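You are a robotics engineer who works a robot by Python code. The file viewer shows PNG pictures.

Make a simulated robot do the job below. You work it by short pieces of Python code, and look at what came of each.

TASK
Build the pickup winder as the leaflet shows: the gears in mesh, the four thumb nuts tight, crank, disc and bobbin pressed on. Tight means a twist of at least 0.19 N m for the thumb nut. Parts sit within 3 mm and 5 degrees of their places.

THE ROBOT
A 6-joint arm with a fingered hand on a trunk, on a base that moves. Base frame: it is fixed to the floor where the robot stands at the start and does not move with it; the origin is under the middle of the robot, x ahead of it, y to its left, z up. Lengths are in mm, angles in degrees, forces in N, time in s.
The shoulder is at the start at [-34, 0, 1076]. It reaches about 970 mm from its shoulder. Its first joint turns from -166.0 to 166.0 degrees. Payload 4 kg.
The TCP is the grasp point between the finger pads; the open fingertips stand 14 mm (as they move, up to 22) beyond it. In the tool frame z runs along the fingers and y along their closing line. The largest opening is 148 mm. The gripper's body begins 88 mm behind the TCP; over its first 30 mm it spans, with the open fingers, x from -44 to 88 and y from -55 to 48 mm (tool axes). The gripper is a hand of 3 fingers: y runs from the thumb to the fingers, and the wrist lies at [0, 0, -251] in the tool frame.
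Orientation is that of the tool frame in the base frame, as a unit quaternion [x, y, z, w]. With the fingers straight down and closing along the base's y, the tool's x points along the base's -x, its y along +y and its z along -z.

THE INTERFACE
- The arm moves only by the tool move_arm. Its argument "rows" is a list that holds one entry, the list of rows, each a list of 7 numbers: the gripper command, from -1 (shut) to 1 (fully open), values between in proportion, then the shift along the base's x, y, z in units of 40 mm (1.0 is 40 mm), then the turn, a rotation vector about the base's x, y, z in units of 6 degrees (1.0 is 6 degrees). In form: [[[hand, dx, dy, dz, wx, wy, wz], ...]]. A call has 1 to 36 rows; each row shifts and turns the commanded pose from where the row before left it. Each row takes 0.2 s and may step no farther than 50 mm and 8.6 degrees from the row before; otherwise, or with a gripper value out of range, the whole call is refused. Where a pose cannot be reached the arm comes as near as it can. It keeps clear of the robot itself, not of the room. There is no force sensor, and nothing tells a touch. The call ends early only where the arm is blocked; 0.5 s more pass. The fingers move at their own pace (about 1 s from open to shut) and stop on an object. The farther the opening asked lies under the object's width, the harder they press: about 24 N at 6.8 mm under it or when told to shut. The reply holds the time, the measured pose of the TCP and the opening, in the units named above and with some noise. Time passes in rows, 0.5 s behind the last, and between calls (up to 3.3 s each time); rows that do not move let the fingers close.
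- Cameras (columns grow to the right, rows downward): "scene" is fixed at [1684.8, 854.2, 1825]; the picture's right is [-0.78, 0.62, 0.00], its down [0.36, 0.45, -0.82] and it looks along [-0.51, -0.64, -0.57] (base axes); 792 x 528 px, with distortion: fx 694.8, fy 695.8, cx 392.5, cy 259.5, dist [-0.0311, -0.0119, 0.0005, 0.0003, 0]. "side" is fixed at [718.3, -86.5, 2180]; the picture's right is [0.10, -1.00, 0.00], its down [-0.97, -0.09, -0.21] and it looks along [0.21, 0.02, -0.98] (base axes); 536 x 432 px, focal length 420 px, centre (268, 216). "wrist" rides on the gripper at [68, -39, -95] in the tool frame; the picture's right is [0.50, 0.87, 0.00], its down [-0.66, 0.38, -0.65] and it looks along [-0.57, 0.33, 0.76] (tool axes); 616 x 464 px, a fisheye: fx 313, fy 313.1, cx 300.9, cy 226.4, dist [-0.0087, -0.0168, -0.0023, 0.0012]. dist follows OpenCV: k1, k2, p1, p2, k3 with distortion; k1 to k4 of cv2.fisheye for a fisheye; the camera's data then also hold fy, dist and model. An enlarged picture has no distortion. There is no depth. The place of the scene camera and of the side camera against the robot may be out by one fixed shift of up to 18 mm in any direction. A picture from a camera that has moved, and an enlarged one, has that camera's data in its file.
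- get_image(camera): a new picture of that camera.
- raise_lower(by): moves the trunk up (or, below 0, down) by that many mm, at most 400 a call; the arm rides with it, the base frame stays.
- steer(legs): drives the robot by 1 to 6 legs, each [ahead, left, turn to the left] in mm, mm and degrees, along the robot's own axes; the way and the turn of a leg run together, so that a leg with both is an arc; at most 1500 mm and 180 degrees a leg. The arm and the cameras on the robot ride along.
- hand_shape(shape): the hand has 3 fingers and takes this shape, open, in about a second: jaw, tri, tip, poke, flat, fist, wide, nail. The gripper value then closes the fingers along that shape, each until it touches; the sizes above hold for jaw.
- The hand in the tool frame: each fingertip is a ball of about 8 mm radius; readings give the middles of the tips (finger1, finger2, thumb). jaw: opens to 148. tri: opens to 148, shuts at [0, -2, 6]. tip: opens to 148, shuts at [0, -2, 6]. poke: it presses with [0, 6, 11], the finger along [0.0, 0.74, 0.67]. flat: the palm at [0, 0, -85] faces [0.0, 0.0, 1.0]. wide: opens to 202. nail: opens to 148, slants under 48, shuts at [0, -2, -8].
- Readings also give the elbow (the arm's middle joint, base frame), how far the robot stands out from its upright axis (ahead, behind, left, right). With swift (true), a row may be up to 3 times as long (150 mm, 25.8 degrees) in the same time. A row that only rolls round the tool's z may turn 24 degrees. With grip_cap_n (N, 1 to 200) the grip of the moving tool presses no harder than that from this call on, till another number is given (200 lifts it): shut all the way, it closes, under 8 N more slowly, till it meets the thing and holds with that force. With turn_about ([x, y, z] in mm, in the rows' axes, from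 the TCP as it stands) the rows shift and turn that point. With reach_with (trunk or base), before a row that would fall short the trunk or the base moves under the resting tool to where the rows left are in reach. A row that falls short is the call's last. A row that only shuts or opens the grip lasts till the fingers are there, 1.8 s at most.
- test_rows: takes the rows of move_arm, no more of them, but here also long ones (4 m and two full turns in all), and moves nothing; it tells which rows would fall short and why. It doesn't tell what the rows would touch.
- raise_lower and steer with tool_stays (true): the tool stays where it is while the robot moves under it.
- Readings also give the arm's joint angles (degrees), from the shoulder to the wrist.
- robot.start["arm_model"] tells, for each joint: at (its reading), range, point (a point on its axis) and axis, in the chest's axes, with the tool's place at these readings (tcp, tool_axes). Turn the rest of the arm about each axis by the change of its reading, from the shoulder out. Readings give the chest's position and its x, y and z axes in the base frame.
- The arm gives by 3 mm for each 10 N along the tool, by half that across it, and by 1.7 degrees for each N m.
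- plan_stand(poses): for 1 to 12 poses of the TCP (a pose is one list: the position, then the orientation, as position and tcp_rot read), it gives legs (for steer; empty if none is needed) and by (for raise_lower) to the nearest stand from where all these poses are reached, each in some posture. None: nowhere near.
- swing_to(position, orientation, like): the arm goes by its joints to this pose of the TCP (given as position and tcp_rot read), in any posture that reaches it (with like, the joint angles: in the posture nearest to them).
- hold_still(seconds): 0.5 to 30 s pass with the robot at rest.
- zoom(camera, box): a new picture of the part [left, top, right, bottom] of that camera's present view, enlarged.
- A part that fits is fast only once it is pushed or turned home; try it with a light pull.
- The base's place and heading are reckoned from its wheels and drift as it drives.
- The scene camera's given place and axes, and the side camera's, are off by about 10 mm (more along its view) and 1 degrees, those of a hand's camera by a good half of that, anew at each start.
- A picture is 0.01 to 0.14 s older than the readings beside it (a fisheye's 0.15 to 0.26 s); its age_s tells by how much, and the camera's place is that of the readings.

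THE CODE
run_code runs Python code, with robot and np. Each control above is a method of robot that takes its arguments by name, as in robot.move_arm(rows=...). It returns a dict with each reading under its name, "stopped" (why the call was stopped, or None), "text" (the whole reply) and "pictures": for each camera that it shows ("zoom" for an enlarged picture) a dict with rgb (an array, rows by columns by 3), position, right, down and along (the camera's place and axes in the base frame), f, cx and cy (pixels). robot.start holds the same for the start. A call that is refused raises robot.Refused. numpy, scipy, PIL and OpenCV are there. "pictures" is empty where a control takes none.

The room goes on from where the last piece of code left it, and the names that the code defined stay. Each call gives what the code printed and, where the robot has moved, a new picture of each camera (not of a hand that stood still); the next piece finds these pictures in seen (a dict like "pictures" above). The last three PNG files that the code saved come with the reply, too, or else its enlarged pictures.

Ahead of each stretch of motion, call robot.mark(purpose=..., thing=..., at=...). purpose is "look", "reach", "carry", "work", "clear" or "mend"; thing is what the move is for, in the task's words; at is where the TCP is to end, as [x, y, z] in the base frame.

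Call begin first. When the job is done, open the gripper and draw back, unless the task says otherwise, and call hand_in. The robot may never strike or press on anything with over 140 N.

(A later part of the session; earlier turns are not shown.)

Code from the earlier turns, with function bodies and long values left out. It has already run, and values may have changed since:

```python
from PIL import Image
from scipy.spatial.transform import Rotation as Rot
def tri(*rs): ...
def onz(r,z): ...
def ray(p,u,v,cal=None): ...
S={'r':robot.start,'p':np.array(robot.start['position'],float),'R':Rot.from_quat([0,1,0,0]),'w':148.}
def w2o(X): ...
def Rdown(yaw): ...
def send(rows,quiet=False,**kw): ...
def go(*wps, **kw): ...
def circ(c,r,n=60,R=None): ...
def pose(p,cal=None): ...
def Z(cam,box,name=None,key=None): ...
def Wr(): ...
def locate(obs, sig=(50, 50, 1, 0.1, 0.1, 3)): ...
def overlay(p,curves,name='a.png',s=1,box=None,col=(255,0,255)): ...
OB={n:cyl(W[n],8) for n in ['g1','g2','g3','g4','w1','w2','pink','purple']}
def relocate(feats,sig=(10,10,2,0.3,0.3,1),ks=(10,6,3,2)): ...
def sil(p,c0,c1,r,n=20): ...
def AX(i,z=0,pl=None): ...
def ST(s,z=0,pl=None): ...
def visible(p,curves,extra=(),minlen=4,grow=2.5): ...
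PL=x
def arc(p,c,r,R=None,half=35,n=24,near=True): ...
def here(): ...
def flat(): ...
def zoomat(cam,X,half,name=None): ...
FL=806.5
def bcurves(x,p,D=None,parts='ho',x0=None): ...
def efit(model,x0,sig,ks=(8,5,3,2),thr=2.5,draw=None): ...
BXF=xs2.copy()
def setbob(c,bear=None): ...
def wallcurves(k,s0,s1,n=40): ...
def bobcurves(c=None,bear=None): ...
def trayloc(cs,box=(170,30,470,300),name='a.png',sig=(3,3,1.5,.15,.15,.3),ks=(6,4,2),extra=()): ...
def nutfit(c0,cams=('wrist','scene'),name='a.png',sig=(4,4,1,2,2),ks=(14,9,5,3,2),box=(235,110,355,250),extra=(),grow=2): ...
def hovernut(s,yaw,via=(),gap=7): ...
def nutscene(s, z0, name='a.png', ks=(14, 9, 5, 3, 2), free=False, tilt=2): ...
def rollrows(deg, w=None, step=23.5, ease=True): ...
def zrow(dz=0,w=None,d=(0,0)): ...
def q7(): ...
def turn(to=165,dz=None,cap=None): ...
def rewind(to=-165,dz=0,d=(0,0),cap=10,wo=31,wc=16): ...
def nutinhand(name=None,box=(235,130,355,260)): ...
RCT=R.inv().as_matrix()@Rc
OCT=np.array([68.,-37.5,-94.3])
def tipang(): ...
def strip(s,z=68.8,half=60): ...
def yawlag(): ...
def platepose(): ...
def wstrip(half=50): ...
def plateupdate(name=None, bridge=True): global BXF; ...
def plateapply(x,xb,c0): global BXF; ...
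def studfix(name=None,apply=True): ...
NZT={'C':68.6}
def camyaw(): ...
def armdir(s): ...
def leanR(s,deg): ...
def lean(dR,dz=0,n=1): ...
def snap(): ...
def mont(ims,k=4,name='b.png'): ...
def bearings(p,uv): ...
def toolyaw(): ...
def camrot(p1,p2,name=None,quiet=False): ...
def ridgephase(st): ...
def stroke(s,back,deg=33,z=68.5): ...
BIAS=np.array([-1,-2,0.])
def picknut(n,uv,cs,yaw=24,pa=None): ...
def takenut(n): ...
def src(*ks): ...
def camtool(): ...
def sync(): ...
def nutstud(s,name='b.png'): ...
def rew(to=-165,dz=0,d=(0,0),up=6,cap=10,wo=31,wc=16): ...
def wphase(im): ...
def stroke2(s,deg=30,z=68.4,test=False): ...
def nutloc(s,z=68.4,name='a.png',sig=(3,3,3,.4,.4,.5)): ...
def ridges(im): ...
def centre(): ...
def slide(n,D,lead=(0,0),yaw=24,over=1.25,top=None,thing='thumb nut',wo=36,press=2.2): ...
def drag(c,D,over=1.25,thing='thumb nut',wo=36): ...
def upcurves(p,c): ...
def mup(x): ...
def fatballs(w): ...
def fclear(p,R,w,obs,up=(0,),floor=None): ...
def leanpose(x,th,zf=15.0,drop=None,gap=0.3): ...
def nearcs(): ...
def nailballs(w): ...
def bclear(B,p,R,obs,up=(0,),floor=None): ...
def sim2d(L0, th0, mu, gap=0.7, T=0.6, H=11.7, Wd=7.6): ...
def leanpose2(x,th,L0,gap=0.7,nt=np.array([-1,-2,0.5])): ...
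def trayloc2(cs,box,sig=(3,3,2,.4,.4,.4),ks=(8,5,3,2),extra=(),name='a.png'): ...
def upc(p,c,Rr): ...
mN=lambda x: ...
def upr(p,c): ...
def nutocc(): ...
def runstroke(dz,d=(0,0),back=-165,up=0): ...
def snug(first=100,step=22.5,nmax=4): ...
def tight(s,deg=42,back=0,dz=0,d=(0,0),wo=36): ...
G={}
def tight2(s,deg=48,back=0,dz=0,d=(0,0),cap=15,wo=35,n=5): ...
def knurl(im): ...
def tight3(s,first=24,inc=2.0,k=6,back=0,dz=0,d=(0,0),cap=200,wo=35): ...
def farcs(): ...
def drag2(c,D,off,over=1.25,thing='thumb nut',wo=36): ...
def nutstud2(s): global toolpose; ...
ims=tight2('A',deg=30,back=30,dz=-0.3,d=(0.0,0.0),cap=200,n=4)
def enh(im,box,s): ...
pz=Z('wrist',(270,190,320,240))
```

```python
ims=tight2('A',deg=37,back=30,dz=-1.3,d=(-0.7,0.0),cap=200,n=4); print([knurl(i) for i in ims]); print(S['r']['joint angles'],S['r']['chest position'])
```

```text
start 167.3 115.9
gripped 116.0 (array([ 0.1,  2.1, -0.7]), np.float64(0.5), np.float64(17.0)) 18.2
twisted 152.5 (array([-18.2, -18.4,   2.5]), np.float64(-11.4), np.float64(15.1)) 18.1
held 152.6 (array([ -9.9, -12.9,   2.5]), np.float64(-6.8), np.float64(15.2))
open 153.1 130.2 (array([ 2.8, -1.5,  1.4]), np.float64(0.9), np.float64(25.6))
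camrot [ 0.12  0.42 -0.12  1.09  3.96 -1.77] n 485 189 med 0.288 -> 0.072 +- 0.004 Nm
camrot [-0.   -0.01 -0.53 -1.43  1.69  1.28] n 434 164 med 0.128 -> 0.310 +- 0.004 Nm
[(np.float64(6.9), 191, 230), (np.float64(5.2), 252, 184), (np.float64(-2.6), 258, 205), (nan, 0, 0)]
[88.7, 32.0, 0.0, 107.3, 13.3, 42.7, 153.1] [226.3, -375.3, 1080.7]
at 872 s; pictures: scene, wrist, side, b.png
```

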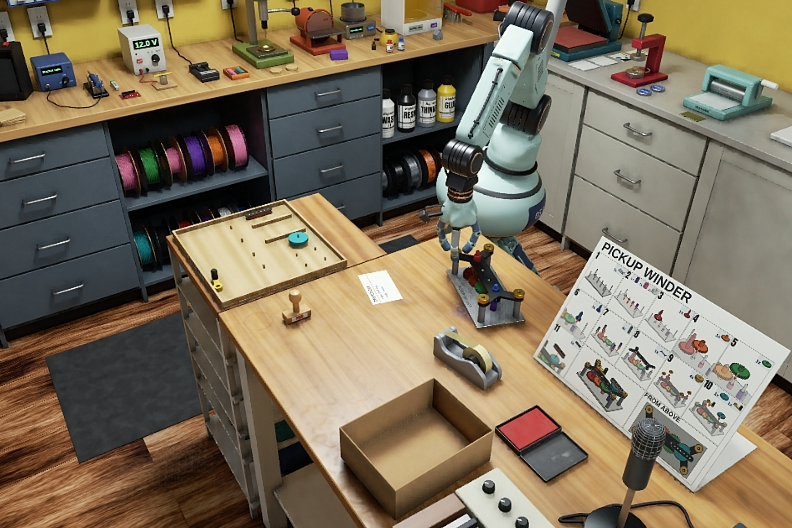

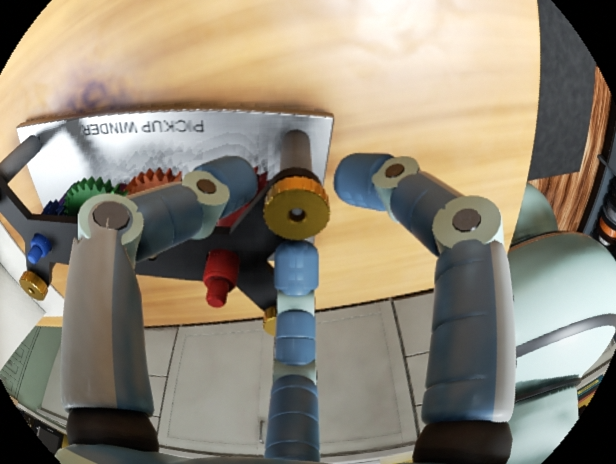

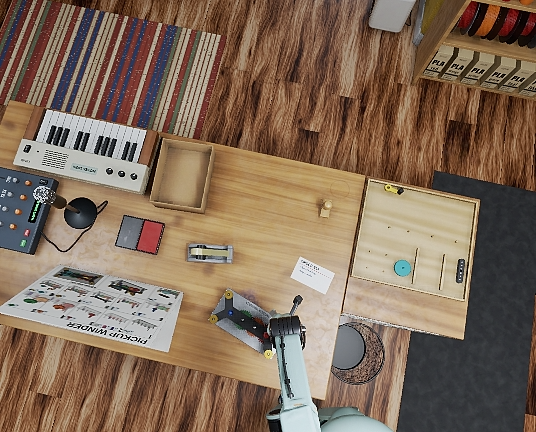

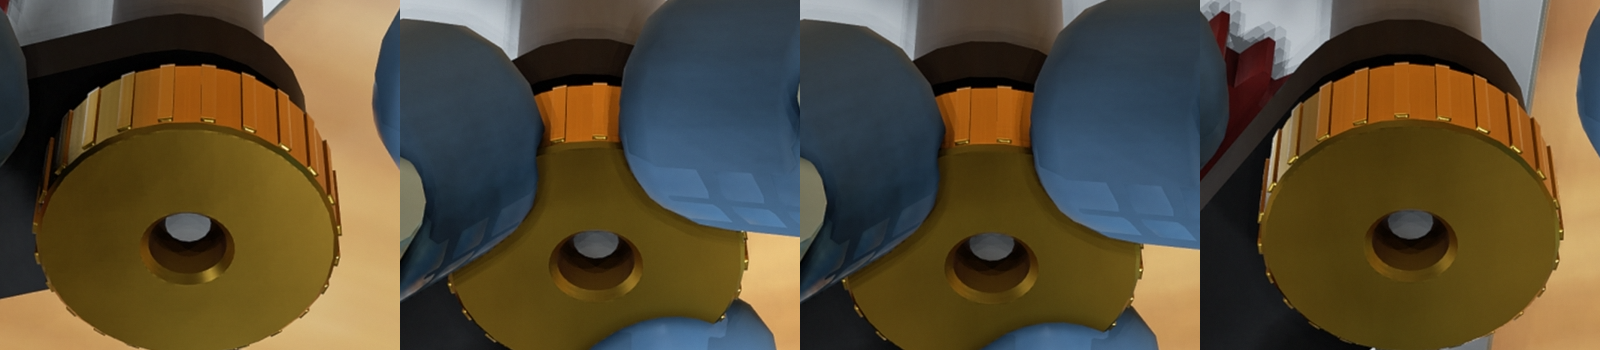

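```python
e=nutloc('A',68.3,None); u=plateupdate(); Image.fromarray(snap()).save('a.png')
```

```text
in hand [-0.43 -1.18  2.49] inl 72/150 med 0.70
corr [ 0.25 -1.49 -0.57 -0.   -0.    0.  ] res [[0.0, -0.0]]
reloc [-0.86  0.24 -0.94  0.03  0.36  0.13] inl 186/268 med 0.42 | WO rot [ 0.02  0.36 -0.54] tcp world [ 659.13 -158.75  884.46] odom [650.2, -146.0, 883.0]
hand axis - stud [ 0.48  0.88 71.18]
plate [-0.14  0.32  0.06] inl 181/272 med 0.29 bridge [0.05 0.01 0.06] inl 420/435 med 0.23
at 872 s; pictures: a.png
```

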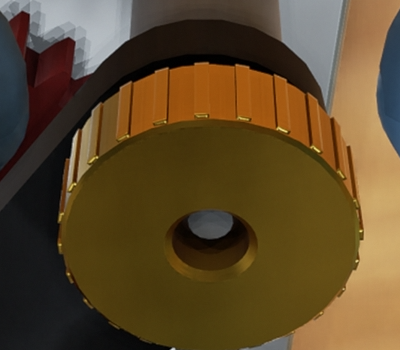

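```python
ims=tight2('A',deg=35,back=37,dz=0,d=(0,-0.2),cap=200,n=4); print(S['r']['joint angles'],S['r']['chest position'])
```

```text
start 167.2 117.1
gripped 117.2 (array([-2.6, -1.1,  1.8]), np.float64(-0.6), np.float64(15.6)) 19.7
twisted 151.9 (array([-20.3, -26.1,   0.8]), np.float64(-15.2), np.float64(14.1)) 18.7
held 151.8 (array([ -5. , -21.4,   1.4]), np.float64(-8.3), np.float64(14.8))
open 152.0 132.1 (array([ 0.2, -0.5,  0. ]), np.float64(-0.1), np.float64(25.4))
camrot [-0.03  0.01  0.16 -1.59  3.65  1.4 ] n 533 243 med 0.110 -> -0.092 +- 0.003 Nm
camrot [ 0.01  0.01  0.01 -1.33  3.72  0.9 ] n 488 210 med 0.132 -> -0.004 +- 0.003 Nm
[88.4, 31.6, 0.0, 108.1, 12.4, 41.6, 152.0] [226.0, -375.1, 1080.8]
at 878 s; pictures: scene, wrist, side, b.png
```

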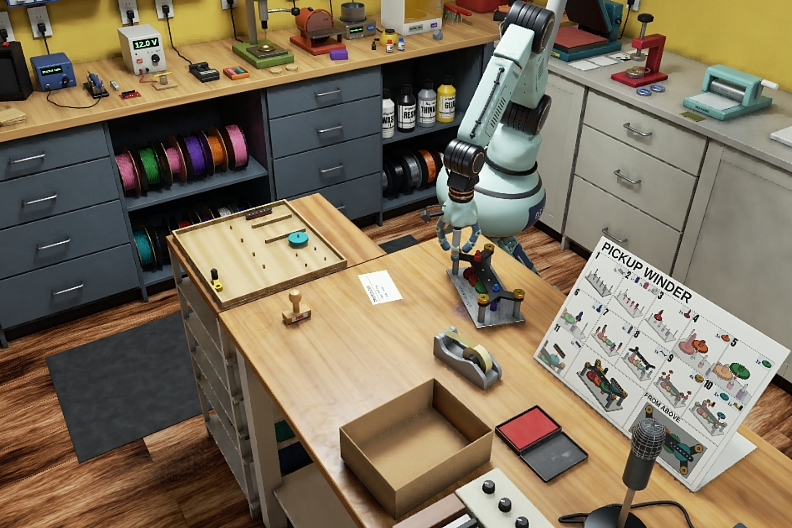

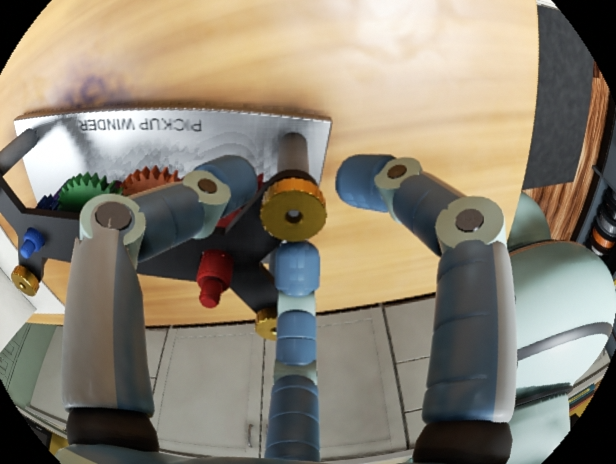

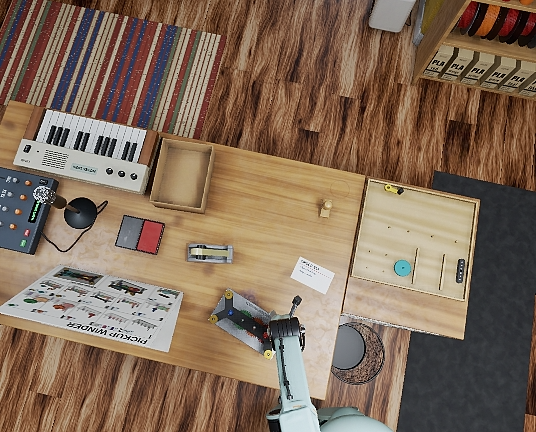

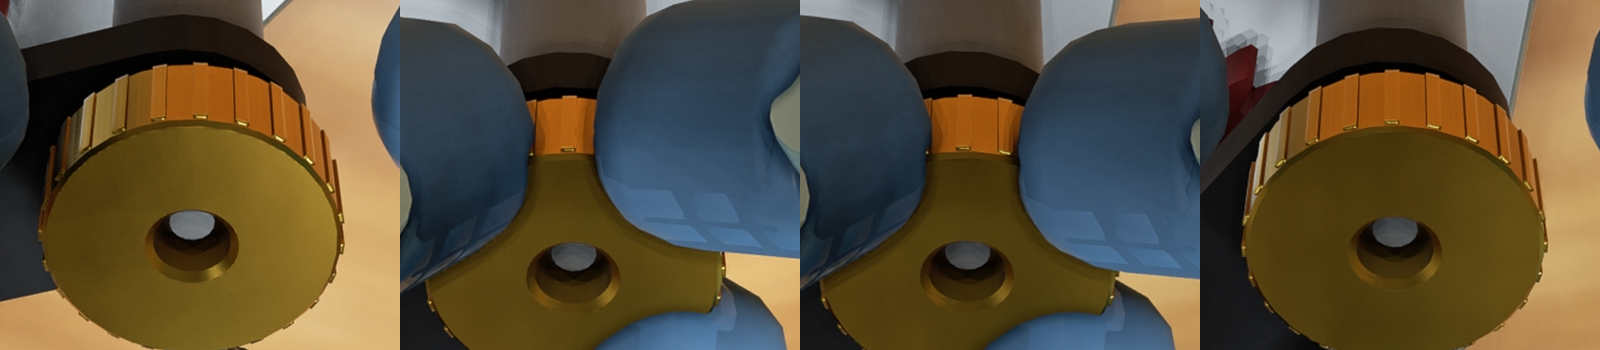

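```python
NUTON='CBDA'; NZT['A']=68.3
u=plateupdate(); plateapply(u[1],u[1],u[2]); studfix(); print(PL[:4])
nutscene('A',68.3,None)
p1=zoomat('scene',[885.4,-528.5,820],24); p2=zoomat('side',[885.4,-528.5,820],36)
Image.fromarray(np.hstack([p1['rgb'],np.array(Image.fromarray(p2['rgb']).resize((655,528)))[:p1['rgb'].shape[0]]])).save('a.png')
l1=Z('scene',(530,330,690,437)); Image.fromarray(l1['rgb']).save('b.png')
l2=Z('scene',(625,385,745,490)); Image.fromarray(l2['rgb']).save('c.png')
```

```text
plate [-0.55  0.42 -0.16] inl 187/270 med 0.32 bridge [-0.35  0.11 -0.17] inl 416/430 med 0.21
studs [-0.04  0.08 -0.05] inl 272/503 med 0.59
[661.02 -51.05  64.34 811.84]
nut A top 68.38 [-0. -0.] [-0.3 -1.3] inl 20/30 med 0.39
at 878 s; pictures: a.png, b.png, c.png
```

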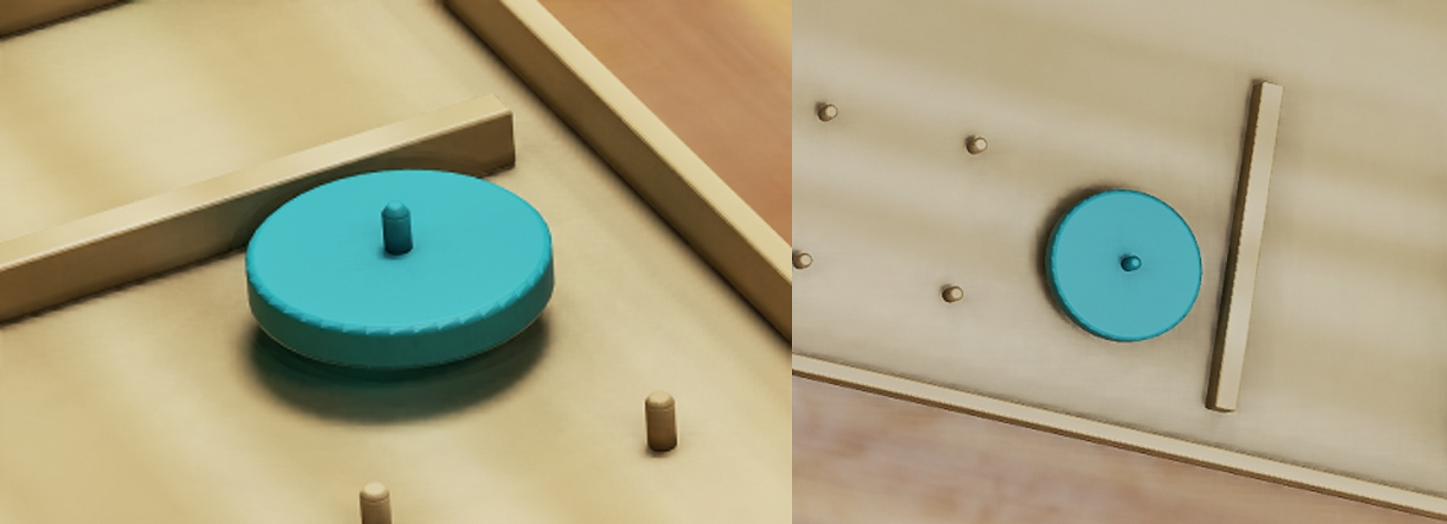

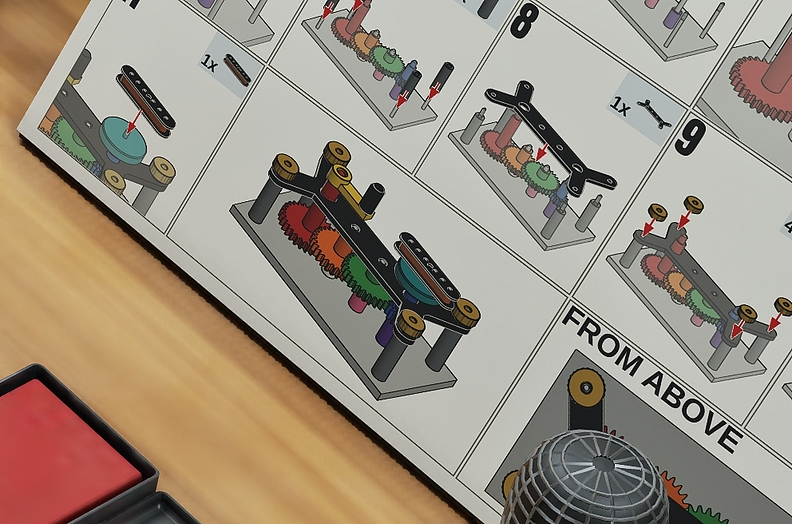

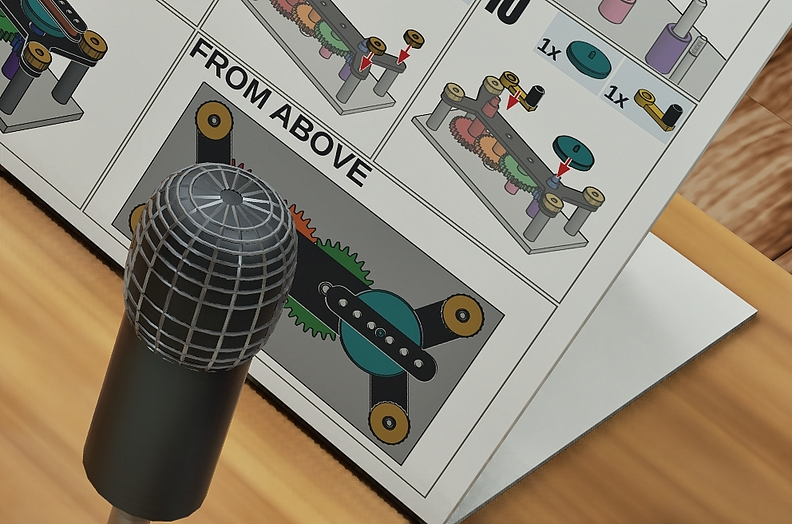

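```python
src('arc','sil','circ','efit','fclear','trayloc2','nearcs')
def dm(x):
    c=np.array([x[0],x[1],x[2]]); out=[]
    for p in(p1,p2):
        out+=[(p,arc(p,c-[0,0,x[4]],x[3],None,80,50))]
        out+=[(p,arc(p,c-[0,0,.3],x[3]-.6,None,75,50,near=False))]
        out+=[(p,C) for C in sil(p,c+[0,0,1],c+[0,0,x[5]-2],x[6],8)]
    out+=[(p1,C) for C in sil(p1,c-[0,0,1.5],c-[0,0,x[4]-1],x[3],8)]+[(p1,arc(p1,c,x[6],None,70,10))]
    return out
x,q=efit(dm,[885.4,-528.5,824,27,7,10,2.6],[2,2,2,1,2,.1,.5],ks=(14,9,5,3,2)); print(x,q)
Image.fromarray(np.hstack([np.array(overlay(p1,[C for p,C in dm(x) if p is p1],None)),np.array(overlay(p2,[C for p,C in dm(x) if p is p2],None).resize((655,528)))[:p1['rgb'].shape[0]]])).save('a.png')
print(OB.keys() if isinstance(OB,dict) else len(OB))
```

```text
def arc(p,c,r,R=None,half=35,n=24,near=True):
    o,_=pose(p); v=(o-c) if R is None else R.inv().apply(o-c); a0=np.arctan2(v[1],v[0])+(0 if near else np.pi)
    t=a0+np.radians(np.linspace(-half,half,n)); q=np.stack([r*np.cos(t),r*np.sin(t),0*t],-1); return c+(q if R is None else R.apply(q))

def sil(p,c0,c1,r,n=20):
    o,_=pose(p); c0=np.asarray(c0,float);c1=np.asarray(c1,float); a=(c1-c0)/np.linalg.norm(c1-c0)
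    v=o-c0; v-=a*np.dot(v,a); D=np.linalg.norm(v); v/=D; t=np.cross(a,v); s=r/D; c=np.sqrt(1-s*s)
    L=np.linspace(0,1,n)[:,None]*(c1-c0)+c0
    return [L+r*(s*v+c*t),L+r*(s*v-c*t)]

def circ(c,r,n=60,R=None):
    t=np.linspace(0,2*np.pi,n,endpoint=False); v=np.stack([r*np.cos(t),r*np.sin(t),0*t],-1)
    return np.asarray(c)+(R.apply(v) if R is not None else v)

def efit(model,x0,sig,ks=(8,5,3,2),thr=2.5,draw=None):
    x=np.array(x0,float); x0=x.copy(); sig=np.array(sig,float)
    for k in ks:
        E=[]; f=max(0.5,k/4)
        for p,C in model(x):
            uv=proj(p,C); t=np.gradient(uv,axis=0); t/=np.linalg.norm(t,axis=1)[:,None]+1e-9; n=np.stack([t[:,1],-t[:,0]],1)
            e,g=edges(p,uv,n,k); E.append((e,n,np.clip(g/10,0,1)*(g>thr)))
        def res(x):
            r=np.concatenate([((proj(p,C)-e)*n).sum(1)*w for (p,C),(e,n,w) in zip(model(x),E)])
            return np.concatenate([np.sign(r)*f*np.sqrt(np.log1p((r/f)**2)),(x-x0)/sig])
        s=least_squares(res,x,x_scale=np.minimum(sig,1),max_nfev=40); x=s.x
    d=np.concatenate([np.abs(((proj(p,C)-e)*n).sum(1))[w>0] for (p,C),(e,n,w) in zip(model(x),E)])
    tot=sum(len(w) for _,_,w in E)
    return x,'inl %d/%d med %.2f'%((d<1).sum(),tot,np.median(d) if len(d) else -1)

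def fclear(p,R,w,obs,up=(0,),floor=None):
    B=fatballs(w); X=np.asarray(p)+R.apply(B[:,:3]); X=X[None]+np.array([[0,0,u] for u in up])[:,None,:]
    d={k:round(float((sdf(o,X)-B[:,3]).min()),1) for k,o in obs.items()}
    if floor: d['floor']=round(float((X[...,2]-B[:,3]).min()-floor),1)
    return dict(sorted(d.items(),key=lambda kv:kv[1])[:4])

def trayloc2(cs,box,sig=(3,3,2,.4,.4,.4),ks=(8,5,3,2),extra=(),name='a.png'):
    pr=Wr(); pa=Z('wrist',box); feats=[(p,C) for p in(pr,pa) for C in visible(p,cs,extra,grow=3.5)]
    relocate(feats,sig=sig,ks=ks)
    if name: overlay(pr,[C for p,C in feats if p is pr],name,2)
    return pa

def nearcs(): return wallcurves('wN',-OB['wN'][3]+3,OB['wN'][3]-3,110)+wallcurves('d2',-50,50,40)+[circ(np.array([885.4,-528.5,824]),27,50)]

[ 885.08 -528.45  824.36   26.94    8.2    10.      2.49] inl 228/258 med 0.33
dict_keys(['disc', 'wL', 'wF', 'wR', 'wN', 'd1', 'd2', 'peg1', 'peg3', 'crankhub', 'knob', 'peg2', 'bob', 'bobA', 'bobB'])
at 878 s; pictures: a.png
```

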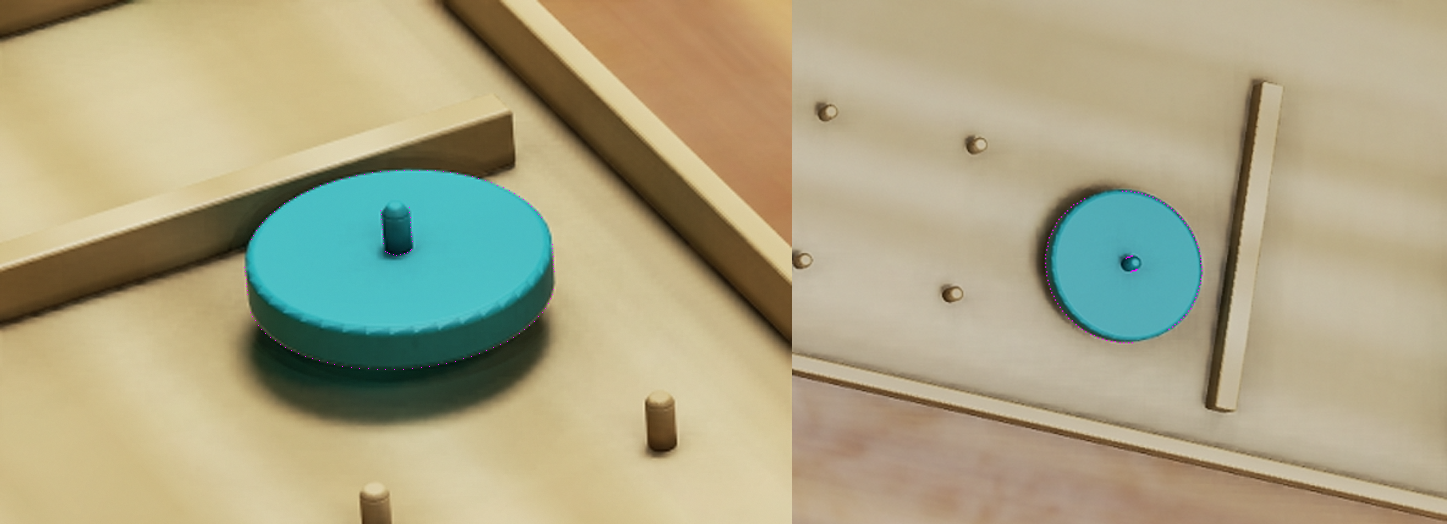

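```python
DISC=np.array([885.1,-528.45,824.4])
for n_,a_,b_ in(('pegd1',(660,396),((952-792)*536/655,294*432/528)),('pegd2',(375,488),((977-792)*536/655,144*432/528))):
    X=onz(p1,a_,817.5) if False else tri([(p1,a_),(p2,b_)]); print(n_,X)
print(OB['peg1'],OB['peg2'],OB['peg3'],OB['d1'])
for yaw in(-85,-75,-66,-55): print(yaw,fclear(DISC+[0,0,.7],Rdown(yaw),68,{k:v for k,v in OB.items() if k!='disc'},floor=FL))
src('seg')
```

```text
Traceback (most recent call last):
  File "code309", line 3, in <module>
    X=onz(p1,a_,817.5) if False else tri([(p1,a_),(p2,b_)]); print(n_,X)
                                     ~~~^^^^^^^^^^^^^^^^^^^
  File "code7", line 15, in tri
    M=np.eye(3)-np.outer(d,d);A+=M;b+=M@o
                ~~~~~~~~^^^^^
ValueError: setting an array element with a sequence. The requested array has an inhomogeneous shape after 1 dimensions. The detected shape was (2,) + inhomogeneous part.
at 878 s; pictures: none, as the robot has not moved
```

```python
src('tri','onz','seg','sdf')
print(OB['peg1'],OB['peg2'],OB['peg3'],OB['d1'])
for yaw in(-85,-75,-66,-55): print(yaw,fclear(DISC+[0,0,.7],Rdown(yaw),68,{k:v for k,v in OB.items() if k!='disc'},floor=FL))
```

```text
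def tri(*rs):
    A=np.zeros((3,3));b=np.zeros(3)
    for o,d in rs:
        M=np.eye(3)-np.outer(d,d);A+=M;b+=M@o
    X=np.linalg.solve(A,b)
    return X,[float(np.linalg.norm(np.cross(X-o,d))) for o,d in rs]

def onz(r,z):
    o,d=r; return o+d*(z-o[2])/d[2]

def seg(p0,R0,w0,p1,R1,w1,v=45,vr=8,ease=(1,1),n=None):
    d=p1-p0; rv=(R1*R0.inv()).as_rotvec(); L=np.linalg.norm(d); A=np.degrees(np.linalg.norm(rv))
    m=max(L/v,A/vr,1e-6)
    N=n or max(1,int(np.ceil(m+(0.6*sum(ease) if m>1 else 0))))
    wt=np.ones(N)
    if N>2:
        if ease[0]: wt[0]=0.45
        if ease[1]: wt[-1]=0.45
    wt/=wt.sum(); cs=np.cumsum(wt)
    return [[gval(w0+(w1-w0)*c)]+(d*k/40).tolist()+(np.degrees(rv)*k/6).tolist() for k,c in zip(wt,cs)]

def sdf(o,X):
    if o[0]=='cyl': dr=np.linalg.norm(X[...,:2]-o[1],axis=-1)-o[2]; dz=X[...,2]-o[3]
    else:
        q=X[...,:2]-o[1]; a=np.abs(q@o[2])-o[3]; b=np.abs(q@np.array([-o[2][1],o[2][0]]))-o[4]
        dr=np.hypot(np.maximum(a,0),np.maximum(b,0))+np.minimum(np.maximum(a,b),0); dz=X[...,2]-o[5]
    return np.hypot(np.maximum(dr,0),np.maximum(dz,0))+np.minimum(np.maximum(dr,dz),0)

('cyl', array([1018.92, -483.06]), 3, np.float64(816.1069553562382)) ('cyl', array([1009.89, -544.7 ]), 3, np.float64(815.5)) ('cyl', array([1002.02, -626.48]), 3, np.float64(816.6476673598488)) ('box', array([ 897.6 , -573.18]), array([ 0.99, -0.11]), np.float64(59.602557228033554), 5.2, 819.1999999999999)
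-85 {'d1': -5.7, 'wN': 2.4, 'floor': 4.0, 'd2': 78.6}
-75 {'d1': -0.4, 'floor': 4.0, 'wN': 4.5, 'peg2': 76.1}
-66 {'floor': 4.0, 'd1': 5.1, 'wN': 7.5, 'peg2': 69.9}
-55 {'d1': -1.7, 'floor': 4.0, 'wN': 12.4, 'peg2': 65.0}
at 878 s; pictures: none, as the robot has not moved
```

```python
for n_,a_,b_ in(('pegd1',(660,396),((952-792)*536/655,294*432/528)),('pegd2',(375,488),((977-792)*536/655,144*432/528))):
    X,er=tri(ray(p1,*a_),ray(p2,*b_)); print(n_,X,er); OB[n_]=('cyl',X[:2],3,X[2]+1)
cl=fclear(DISC+[0,0,.7],Rdown(-66),65,{k:v for k,v in OB.items() if k!='disc'},floor=FL); print(cl)
assert min(cl.values())>1
h=here(); robot.mark(purpose='reach',thing='disc',at=[float(v) for v in w2o(DISC+[0,0,.7])])
T=DISC+[0,0,32]; y0=toolyaw(); print(h,y0)
go(dict(d=[0,0,32],w=48,n=2),dict(p=h+(T-h)*[.45,.45,0]+[0,0,50],yaw=y0+78,w=58),dict(p=T+[-12,20,35],yaw=-76,w=65),dict(p=T,yaw=-66,w=65),dict(n=3),grip_cap_n=10)
pa=trayloc2(nearcs()+wallcurves('d1',-55,55,40),(130,0,480,300))
```

```text
pegd1 [ 869.33 -469.02  816.83] [0.5786983899055697, 0.5786983899052119]
pegd2 [ 923.99 -475.36  816.9 ] [0.33372302146754984, 0.33372302146755095]
{'floor': 3.9, 'd1': 5.8, 'wN': 8.6, 'pegd1': 12.5}
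[ 657.43 -158.57  885.48] 132.0582639931164
t 883.3 pos [879.6, -514.6, 853.4] cmd [ 879.86 -514.3   853.42] rot err [ 0.74 -0.34 -0.33] yaw -65.66 w 62.8 stopped None
  tips [[35.1, 19.6, 6.4], [-34.4, 20.9, 7.2], [0.2, -40.0, 5.8]] q [126.9, 69.5, 0.0, 49.8, 9.1, 66.6, -42.6] base [202.5, -316.9, 112.7]
reloc [ 0.07  3.34 -1.92 -1.76  0.06 -0.05] inl 384/493 med 0.26 | WO rot [-1.76  0.05 -0.71] tcp world [ 884.9  -525.41  854.45] odom [879.6, -514.6, 853.4]
at 883 s; pictures: scene, wrist, side, a.png
```

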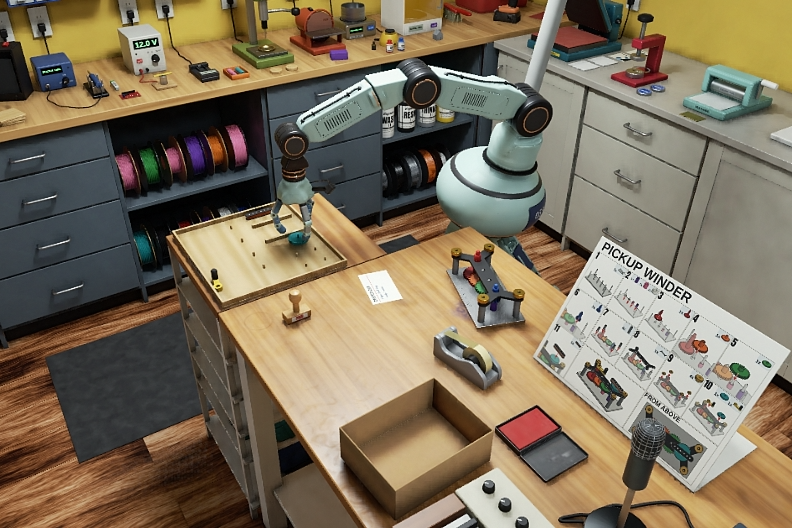

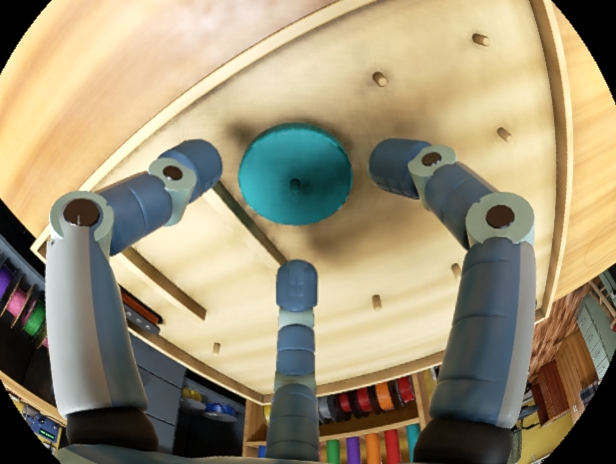

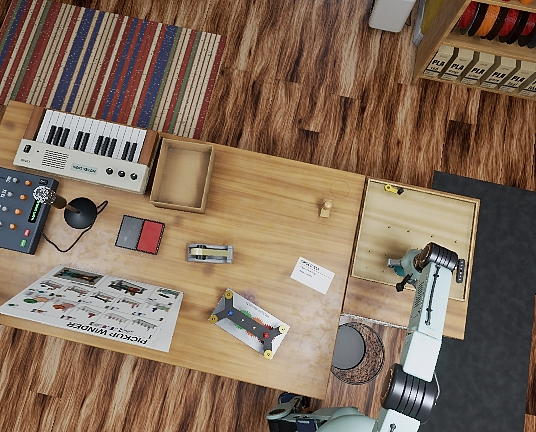

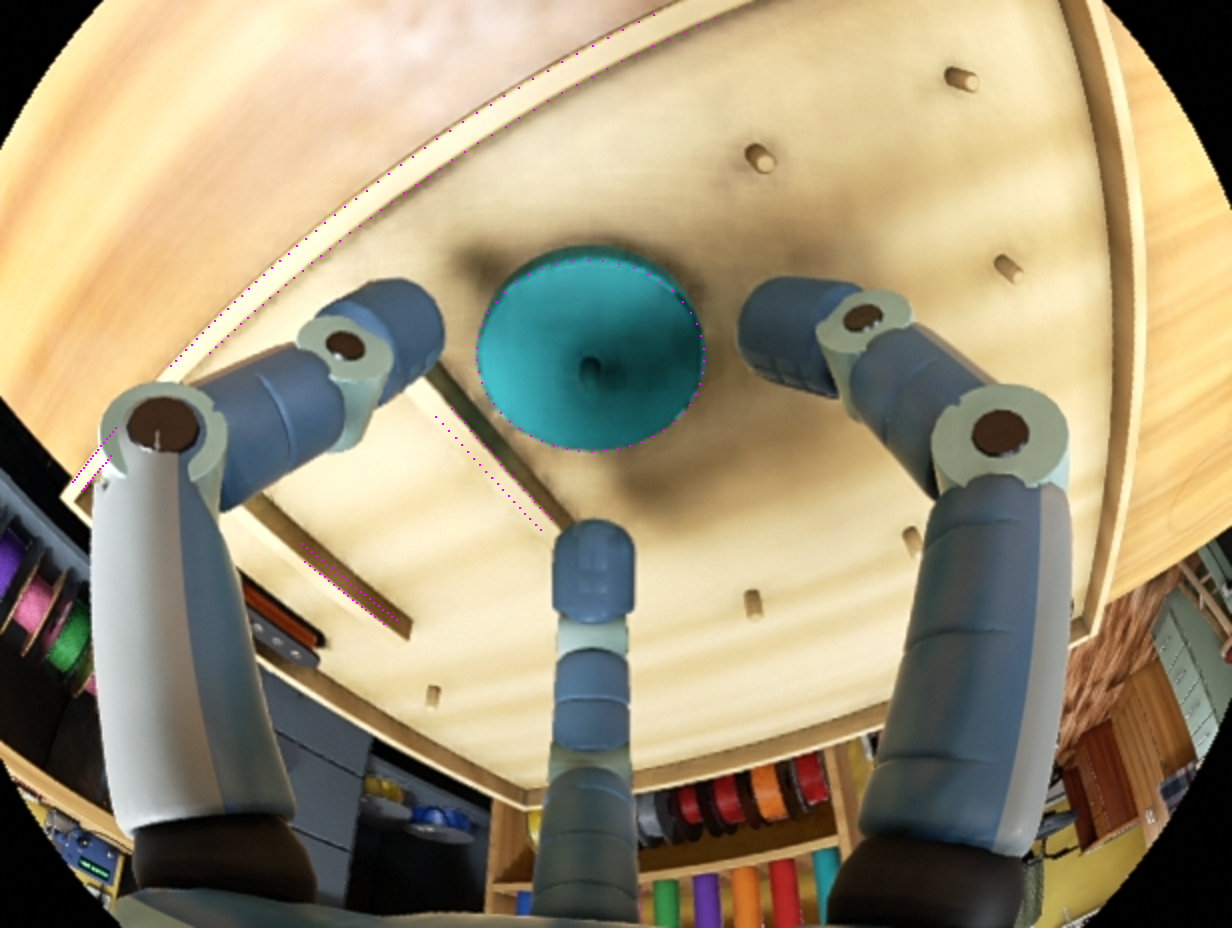

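```python
flat(); pr=Wr(); pz=Z('wrist',(225,110,365,240))
locate([(pr,np.r_[OB['pegd1'][1],816.8],(765/2-.25,161/2-.25)),(pr,np.r_[OB['pegd2'][1],816.8],(1013/2-.25,272/2-.25)),(pr,DISC+[0,0,10],(595/2-.25,379/2-.25))],sig=(5,5,3,.3,.3,.5))
feats=[(p,C) for p in(pr,pz) for C in[arc(p,DISC-[0,0,8.2],26.94,None,60,40),arc(p,DISC-[0,0,.3],26.4,None,95,60,near=False)]]+[(pz,C) for C in sil(pz,DISC+[0,0,1],DISC+[0,0,8],2.5,8)]+[(pr,C) for C in visible(pr,wallcurves('wN',-OB['wN'][3]+3,OB['wN'][3]-3,110),grow=3.5)]
relocate(feats,sig=(3,3,2,.3,.3,.4),ks=(6,3,2))
Image.fromarray(np.hstack([np.array(overlay(pr,[C for p,C in feats if p is pr],None,2))[:616],np.array(overlay(pz,[C for p,C in feats if p is pz],None))[:616]])).save('a.png')
tt,Rt=camtool(); print('hand-disc',tt+Rt.apply(BIAS)-DISC,BIAS,Rt.apply([0,0,1])); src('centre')
```

```text
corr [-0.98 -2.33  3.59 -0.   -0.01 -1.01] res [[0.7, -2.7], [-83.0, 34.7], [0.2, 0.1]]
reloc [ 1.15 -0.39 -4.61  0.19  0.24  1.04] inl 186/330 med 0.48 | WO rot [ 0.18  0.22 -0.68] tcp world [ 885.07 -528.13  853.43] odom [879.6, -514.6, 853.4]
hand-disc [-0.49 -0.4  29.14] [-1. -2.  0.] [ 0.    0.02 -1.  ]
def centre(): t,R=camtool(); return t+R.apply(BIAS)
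at 883 s; pictures: a.png
```

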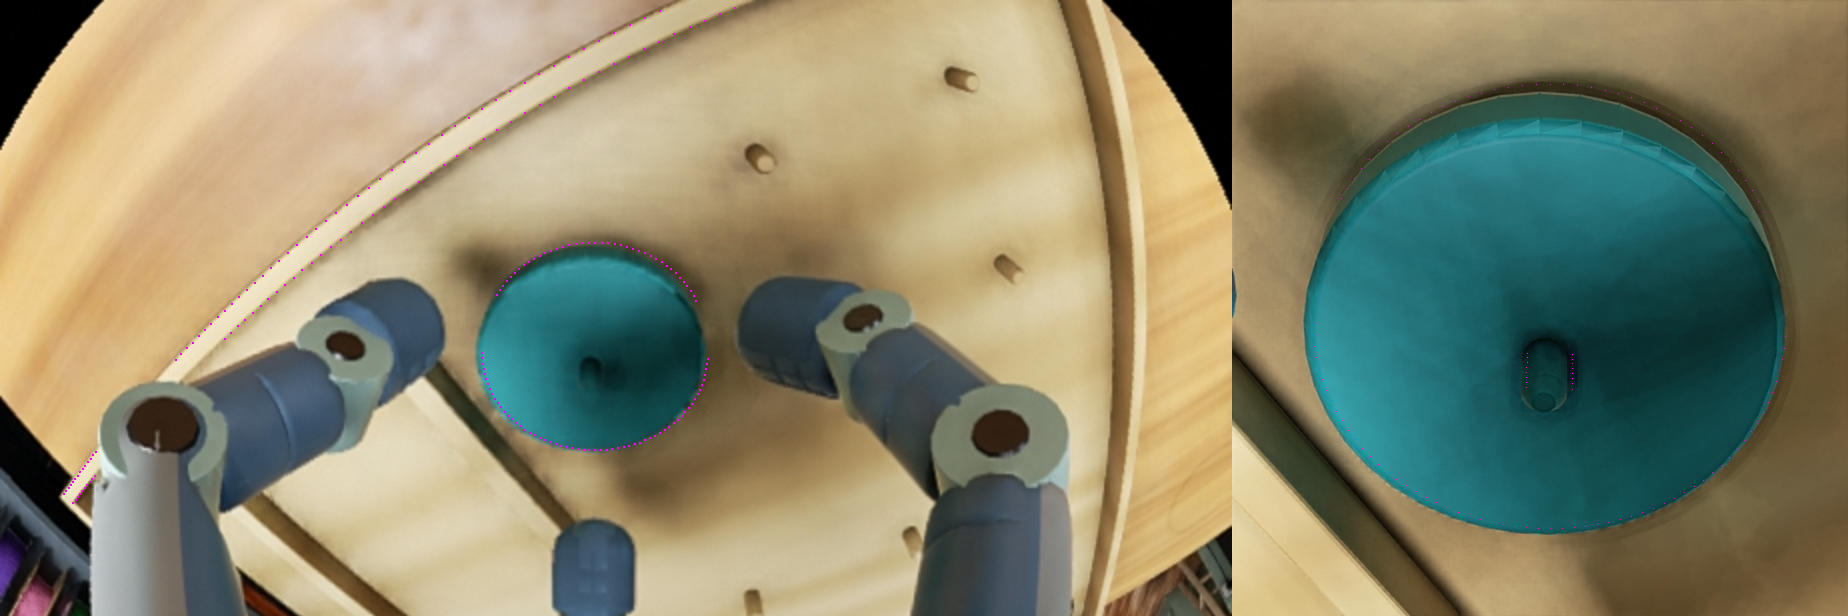

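```python
def disccurves(p,c0,pin=True):
    return [arc(p,c0-[0,0,8.0],26.94,None,60,40),arc(p,c0-[0,0,.6],26.9,None,95,60,near=False)]+(sil(p,c0+[0,0,1],c0+[0,0,8],2.5,8) if pin else [])
L=[C-DISC for C in disccurves(pz,DISC)]
x,q=efit(lambda x:[(pz,x+Q) for Q in L],DISC,[3,3,3],ks=(20,14,9,5,3,2),thr=1.5); print(x-DISC,q); overlay(pz,[x+Q for Q in L],'a.png')
print('hand-disc',tt+Rt.apply(BIAS)-x, 'tcp-disc',tt-x); print(S['r']['position'],S['p'])
```

```text
[ 0.2  -0.85  0.07] inl 109/116 med 0.38
hand-disc [-0.69  0.45 29.07] tcp-disc [ 0.74  2.17 29.1 ]
[879.6, -514.6, 853.4] [ 879.86 -514.3   853.42]
at 883 s; pictures: a.png
```

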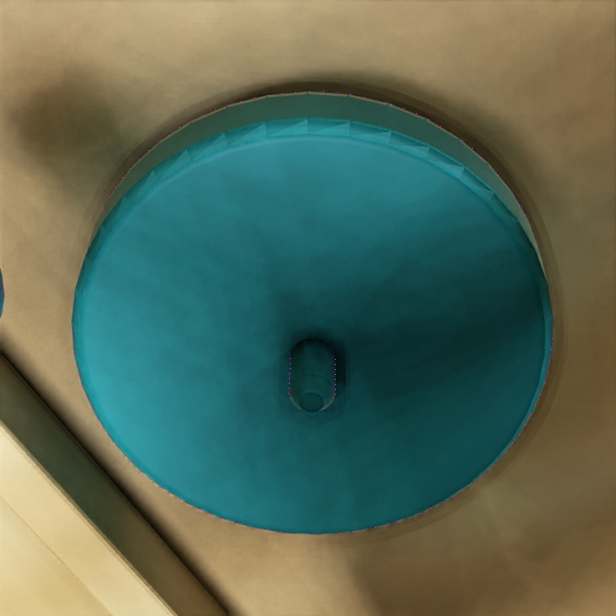

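```python
flat()
go(dict(d=[0.7,-0.8,-28.2],v=14),dict(n=1),quiet=True)
r=send(zrow(0,44),grip_cap_n=12); r=send(zrow(0)*2,quiet=True); print(r['width'],r['fingertips'])
p1=zoomat('scene',DISC,24); pw=Z('wrist',(200,120,400,300)); Image.fromarray(np.hstack([p1['rgb'][:524],pw['rgb'][46:570]])).save('a.png')
```

```text
t 885.5 pos [879.6, -513.5, 824.9] cmd [ 880.57 -515.09  825.22] rot err [ 0.74 -0.34 -0.33] yaw -65.66 w 49.0 stopped None
  tips [[26.2, 16.0, 6.0], [-27.7, 16.4, 6.6], [-0.2, -31.8, 5.2]] q [126.5, 71.8, 0.0, 49.9, 9.4, 64.2, -42.6] base [202.5, -316.9, 112.7]
49.0 [[26.2, 16.0, 6.0], [-27.7, 16.4, 6.6], [-0.2, -31.8, 5.2]]
at 886 s; pictures: scene, wrist, side, a.png
```

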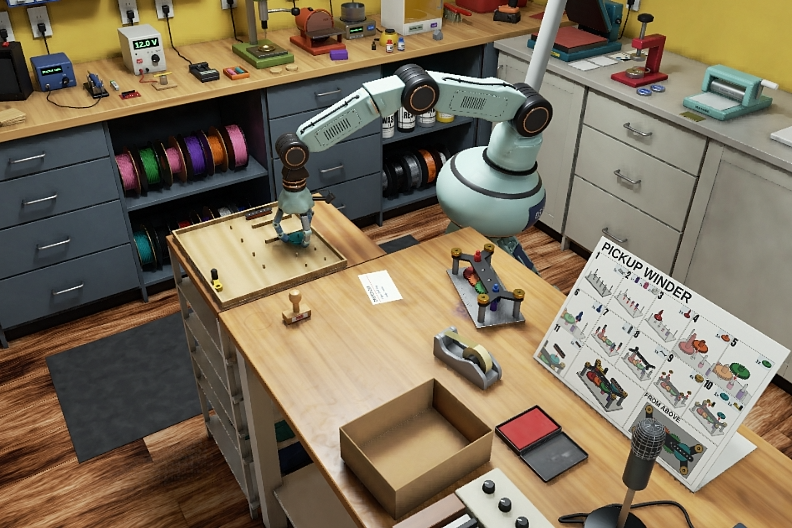

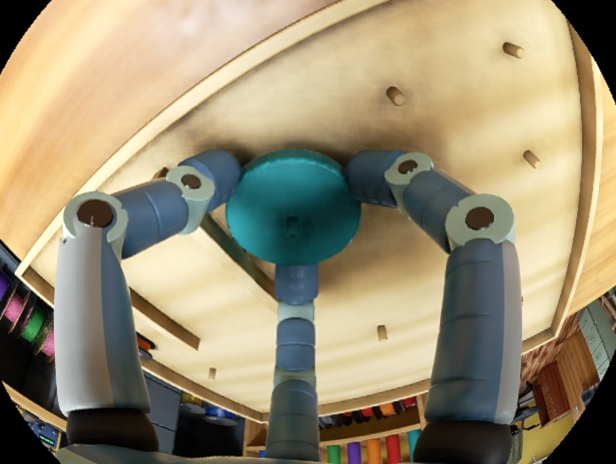

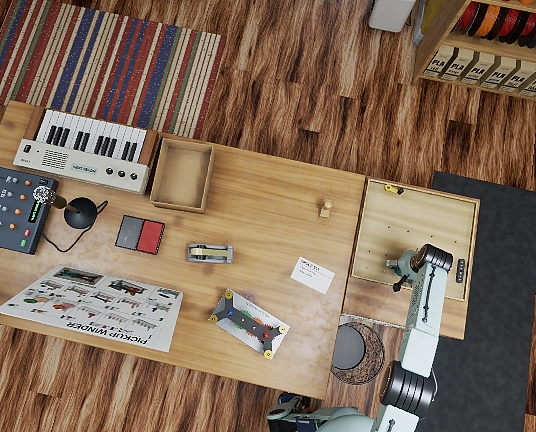

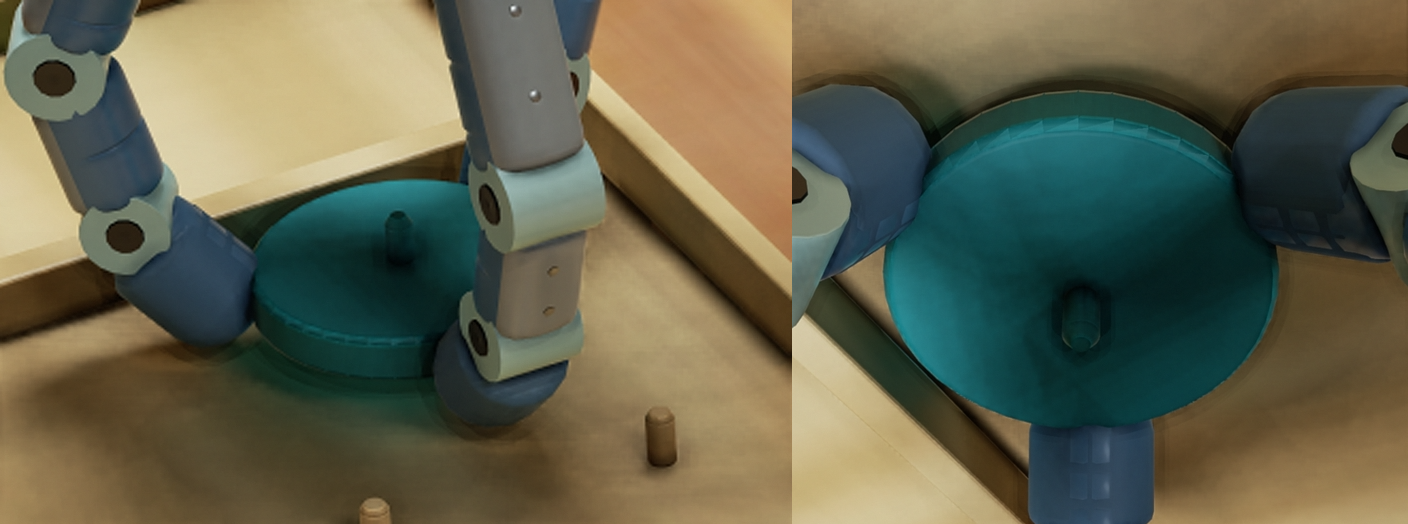

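```python
def discinhand(name=None,box=(200,120,400,300)):
    p=Z('wrist',box); o,Rc=pose(p); Rt=Rot.from_matrix(Rc@RCT.T); tt=o-Rt.apply(OCT); c0=tt+Rt.apply(DT)
    L=[C-c0 for C in visible(p,[arc(p,c0-[0,0,8.0],26.94,None,40,40),arc(p,c0-[0,0,.6],26.9,None,105,90,near=False)]+sil(p,c0+[0,0,1],c0+[0,0,8],2.5,10),grow=0)]
    x,q=efit(lambda x:[(p,x+Q) for Q in L],c0,[3,3,3],ks=(20,14,9,5,3,2),thr=1.5)
    if name: overlay(p,[x+Q for Q in L],name)
    v=Rt.inv().apply(x-tt); print('disc in hand',v.round(2),q); return v
DT=np.array([-1,-2,.7]); DT=discinhand('b.png')
h=here(); T=AX(4,71)+[0,0,14+17.9+DT[2]]
robot.mark(purpose='carry',thing='disc',at=[float(v) for v in w2o(T-[0,0,23])])
go(dict(d=[0,0,30],v=20),dict(p=h+(T-h)*[.18,.18,0]+[0,0,100],yaw=-69),dict(p=T+[14,-28,22],yaw=-81),dict(p=T,yaw=-83,v=25),dict(n=3))
DT=discinhand('b.png')
pr=Wr(); occD=lambda c:[[*(c+[rr*np.cos(a),rr*np.sin(a),-4]),7] for rr in(0,10,21) for a in np.linspace(0,6.28,1+int(rr),endpoint=False)]
tt,Rt=camtool(); occ=occD(tt+Rt.apply(DT))+[[*ST(k,63),14.5] for k in NUTON]+[[*AX(1,z),9] for z in(58,64,70,78)]
overlay(pr,visible(pr,bcurves(BXF,pr,parts='o')+bcurves(BXF,pr,parts='h')[1:3],occ)+[circ(ST(k,68.3),13,30) for k in 'ABCD'],'a.png',2)
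```

```text
disc in hand [-1.25 -2.42 -0.14] inl 133/139 med 0.22
t 890.3 pos [676.5, 20.7, 913.8] cmd [676.72  17.29 914.57] rot err [ 0.29 -0.71  0.03] yaw -82.30 w 49.0 stopped None
  tips [[26.2, 16.0, 6.0], [-27.7, 16.4, 6.6], [-0.2, -31.8, 5.2]] q [75.7, 39.7, 0.0, 82.0, 11.0, 55.7, 23.4] base [202.5, -316.9, 112.7]
disc in hand [-1.35 -2.36 -0.26] inl 133/138 med 0.19
at 890 s; pictures: scene, wrist, side, b.png, a.png
```

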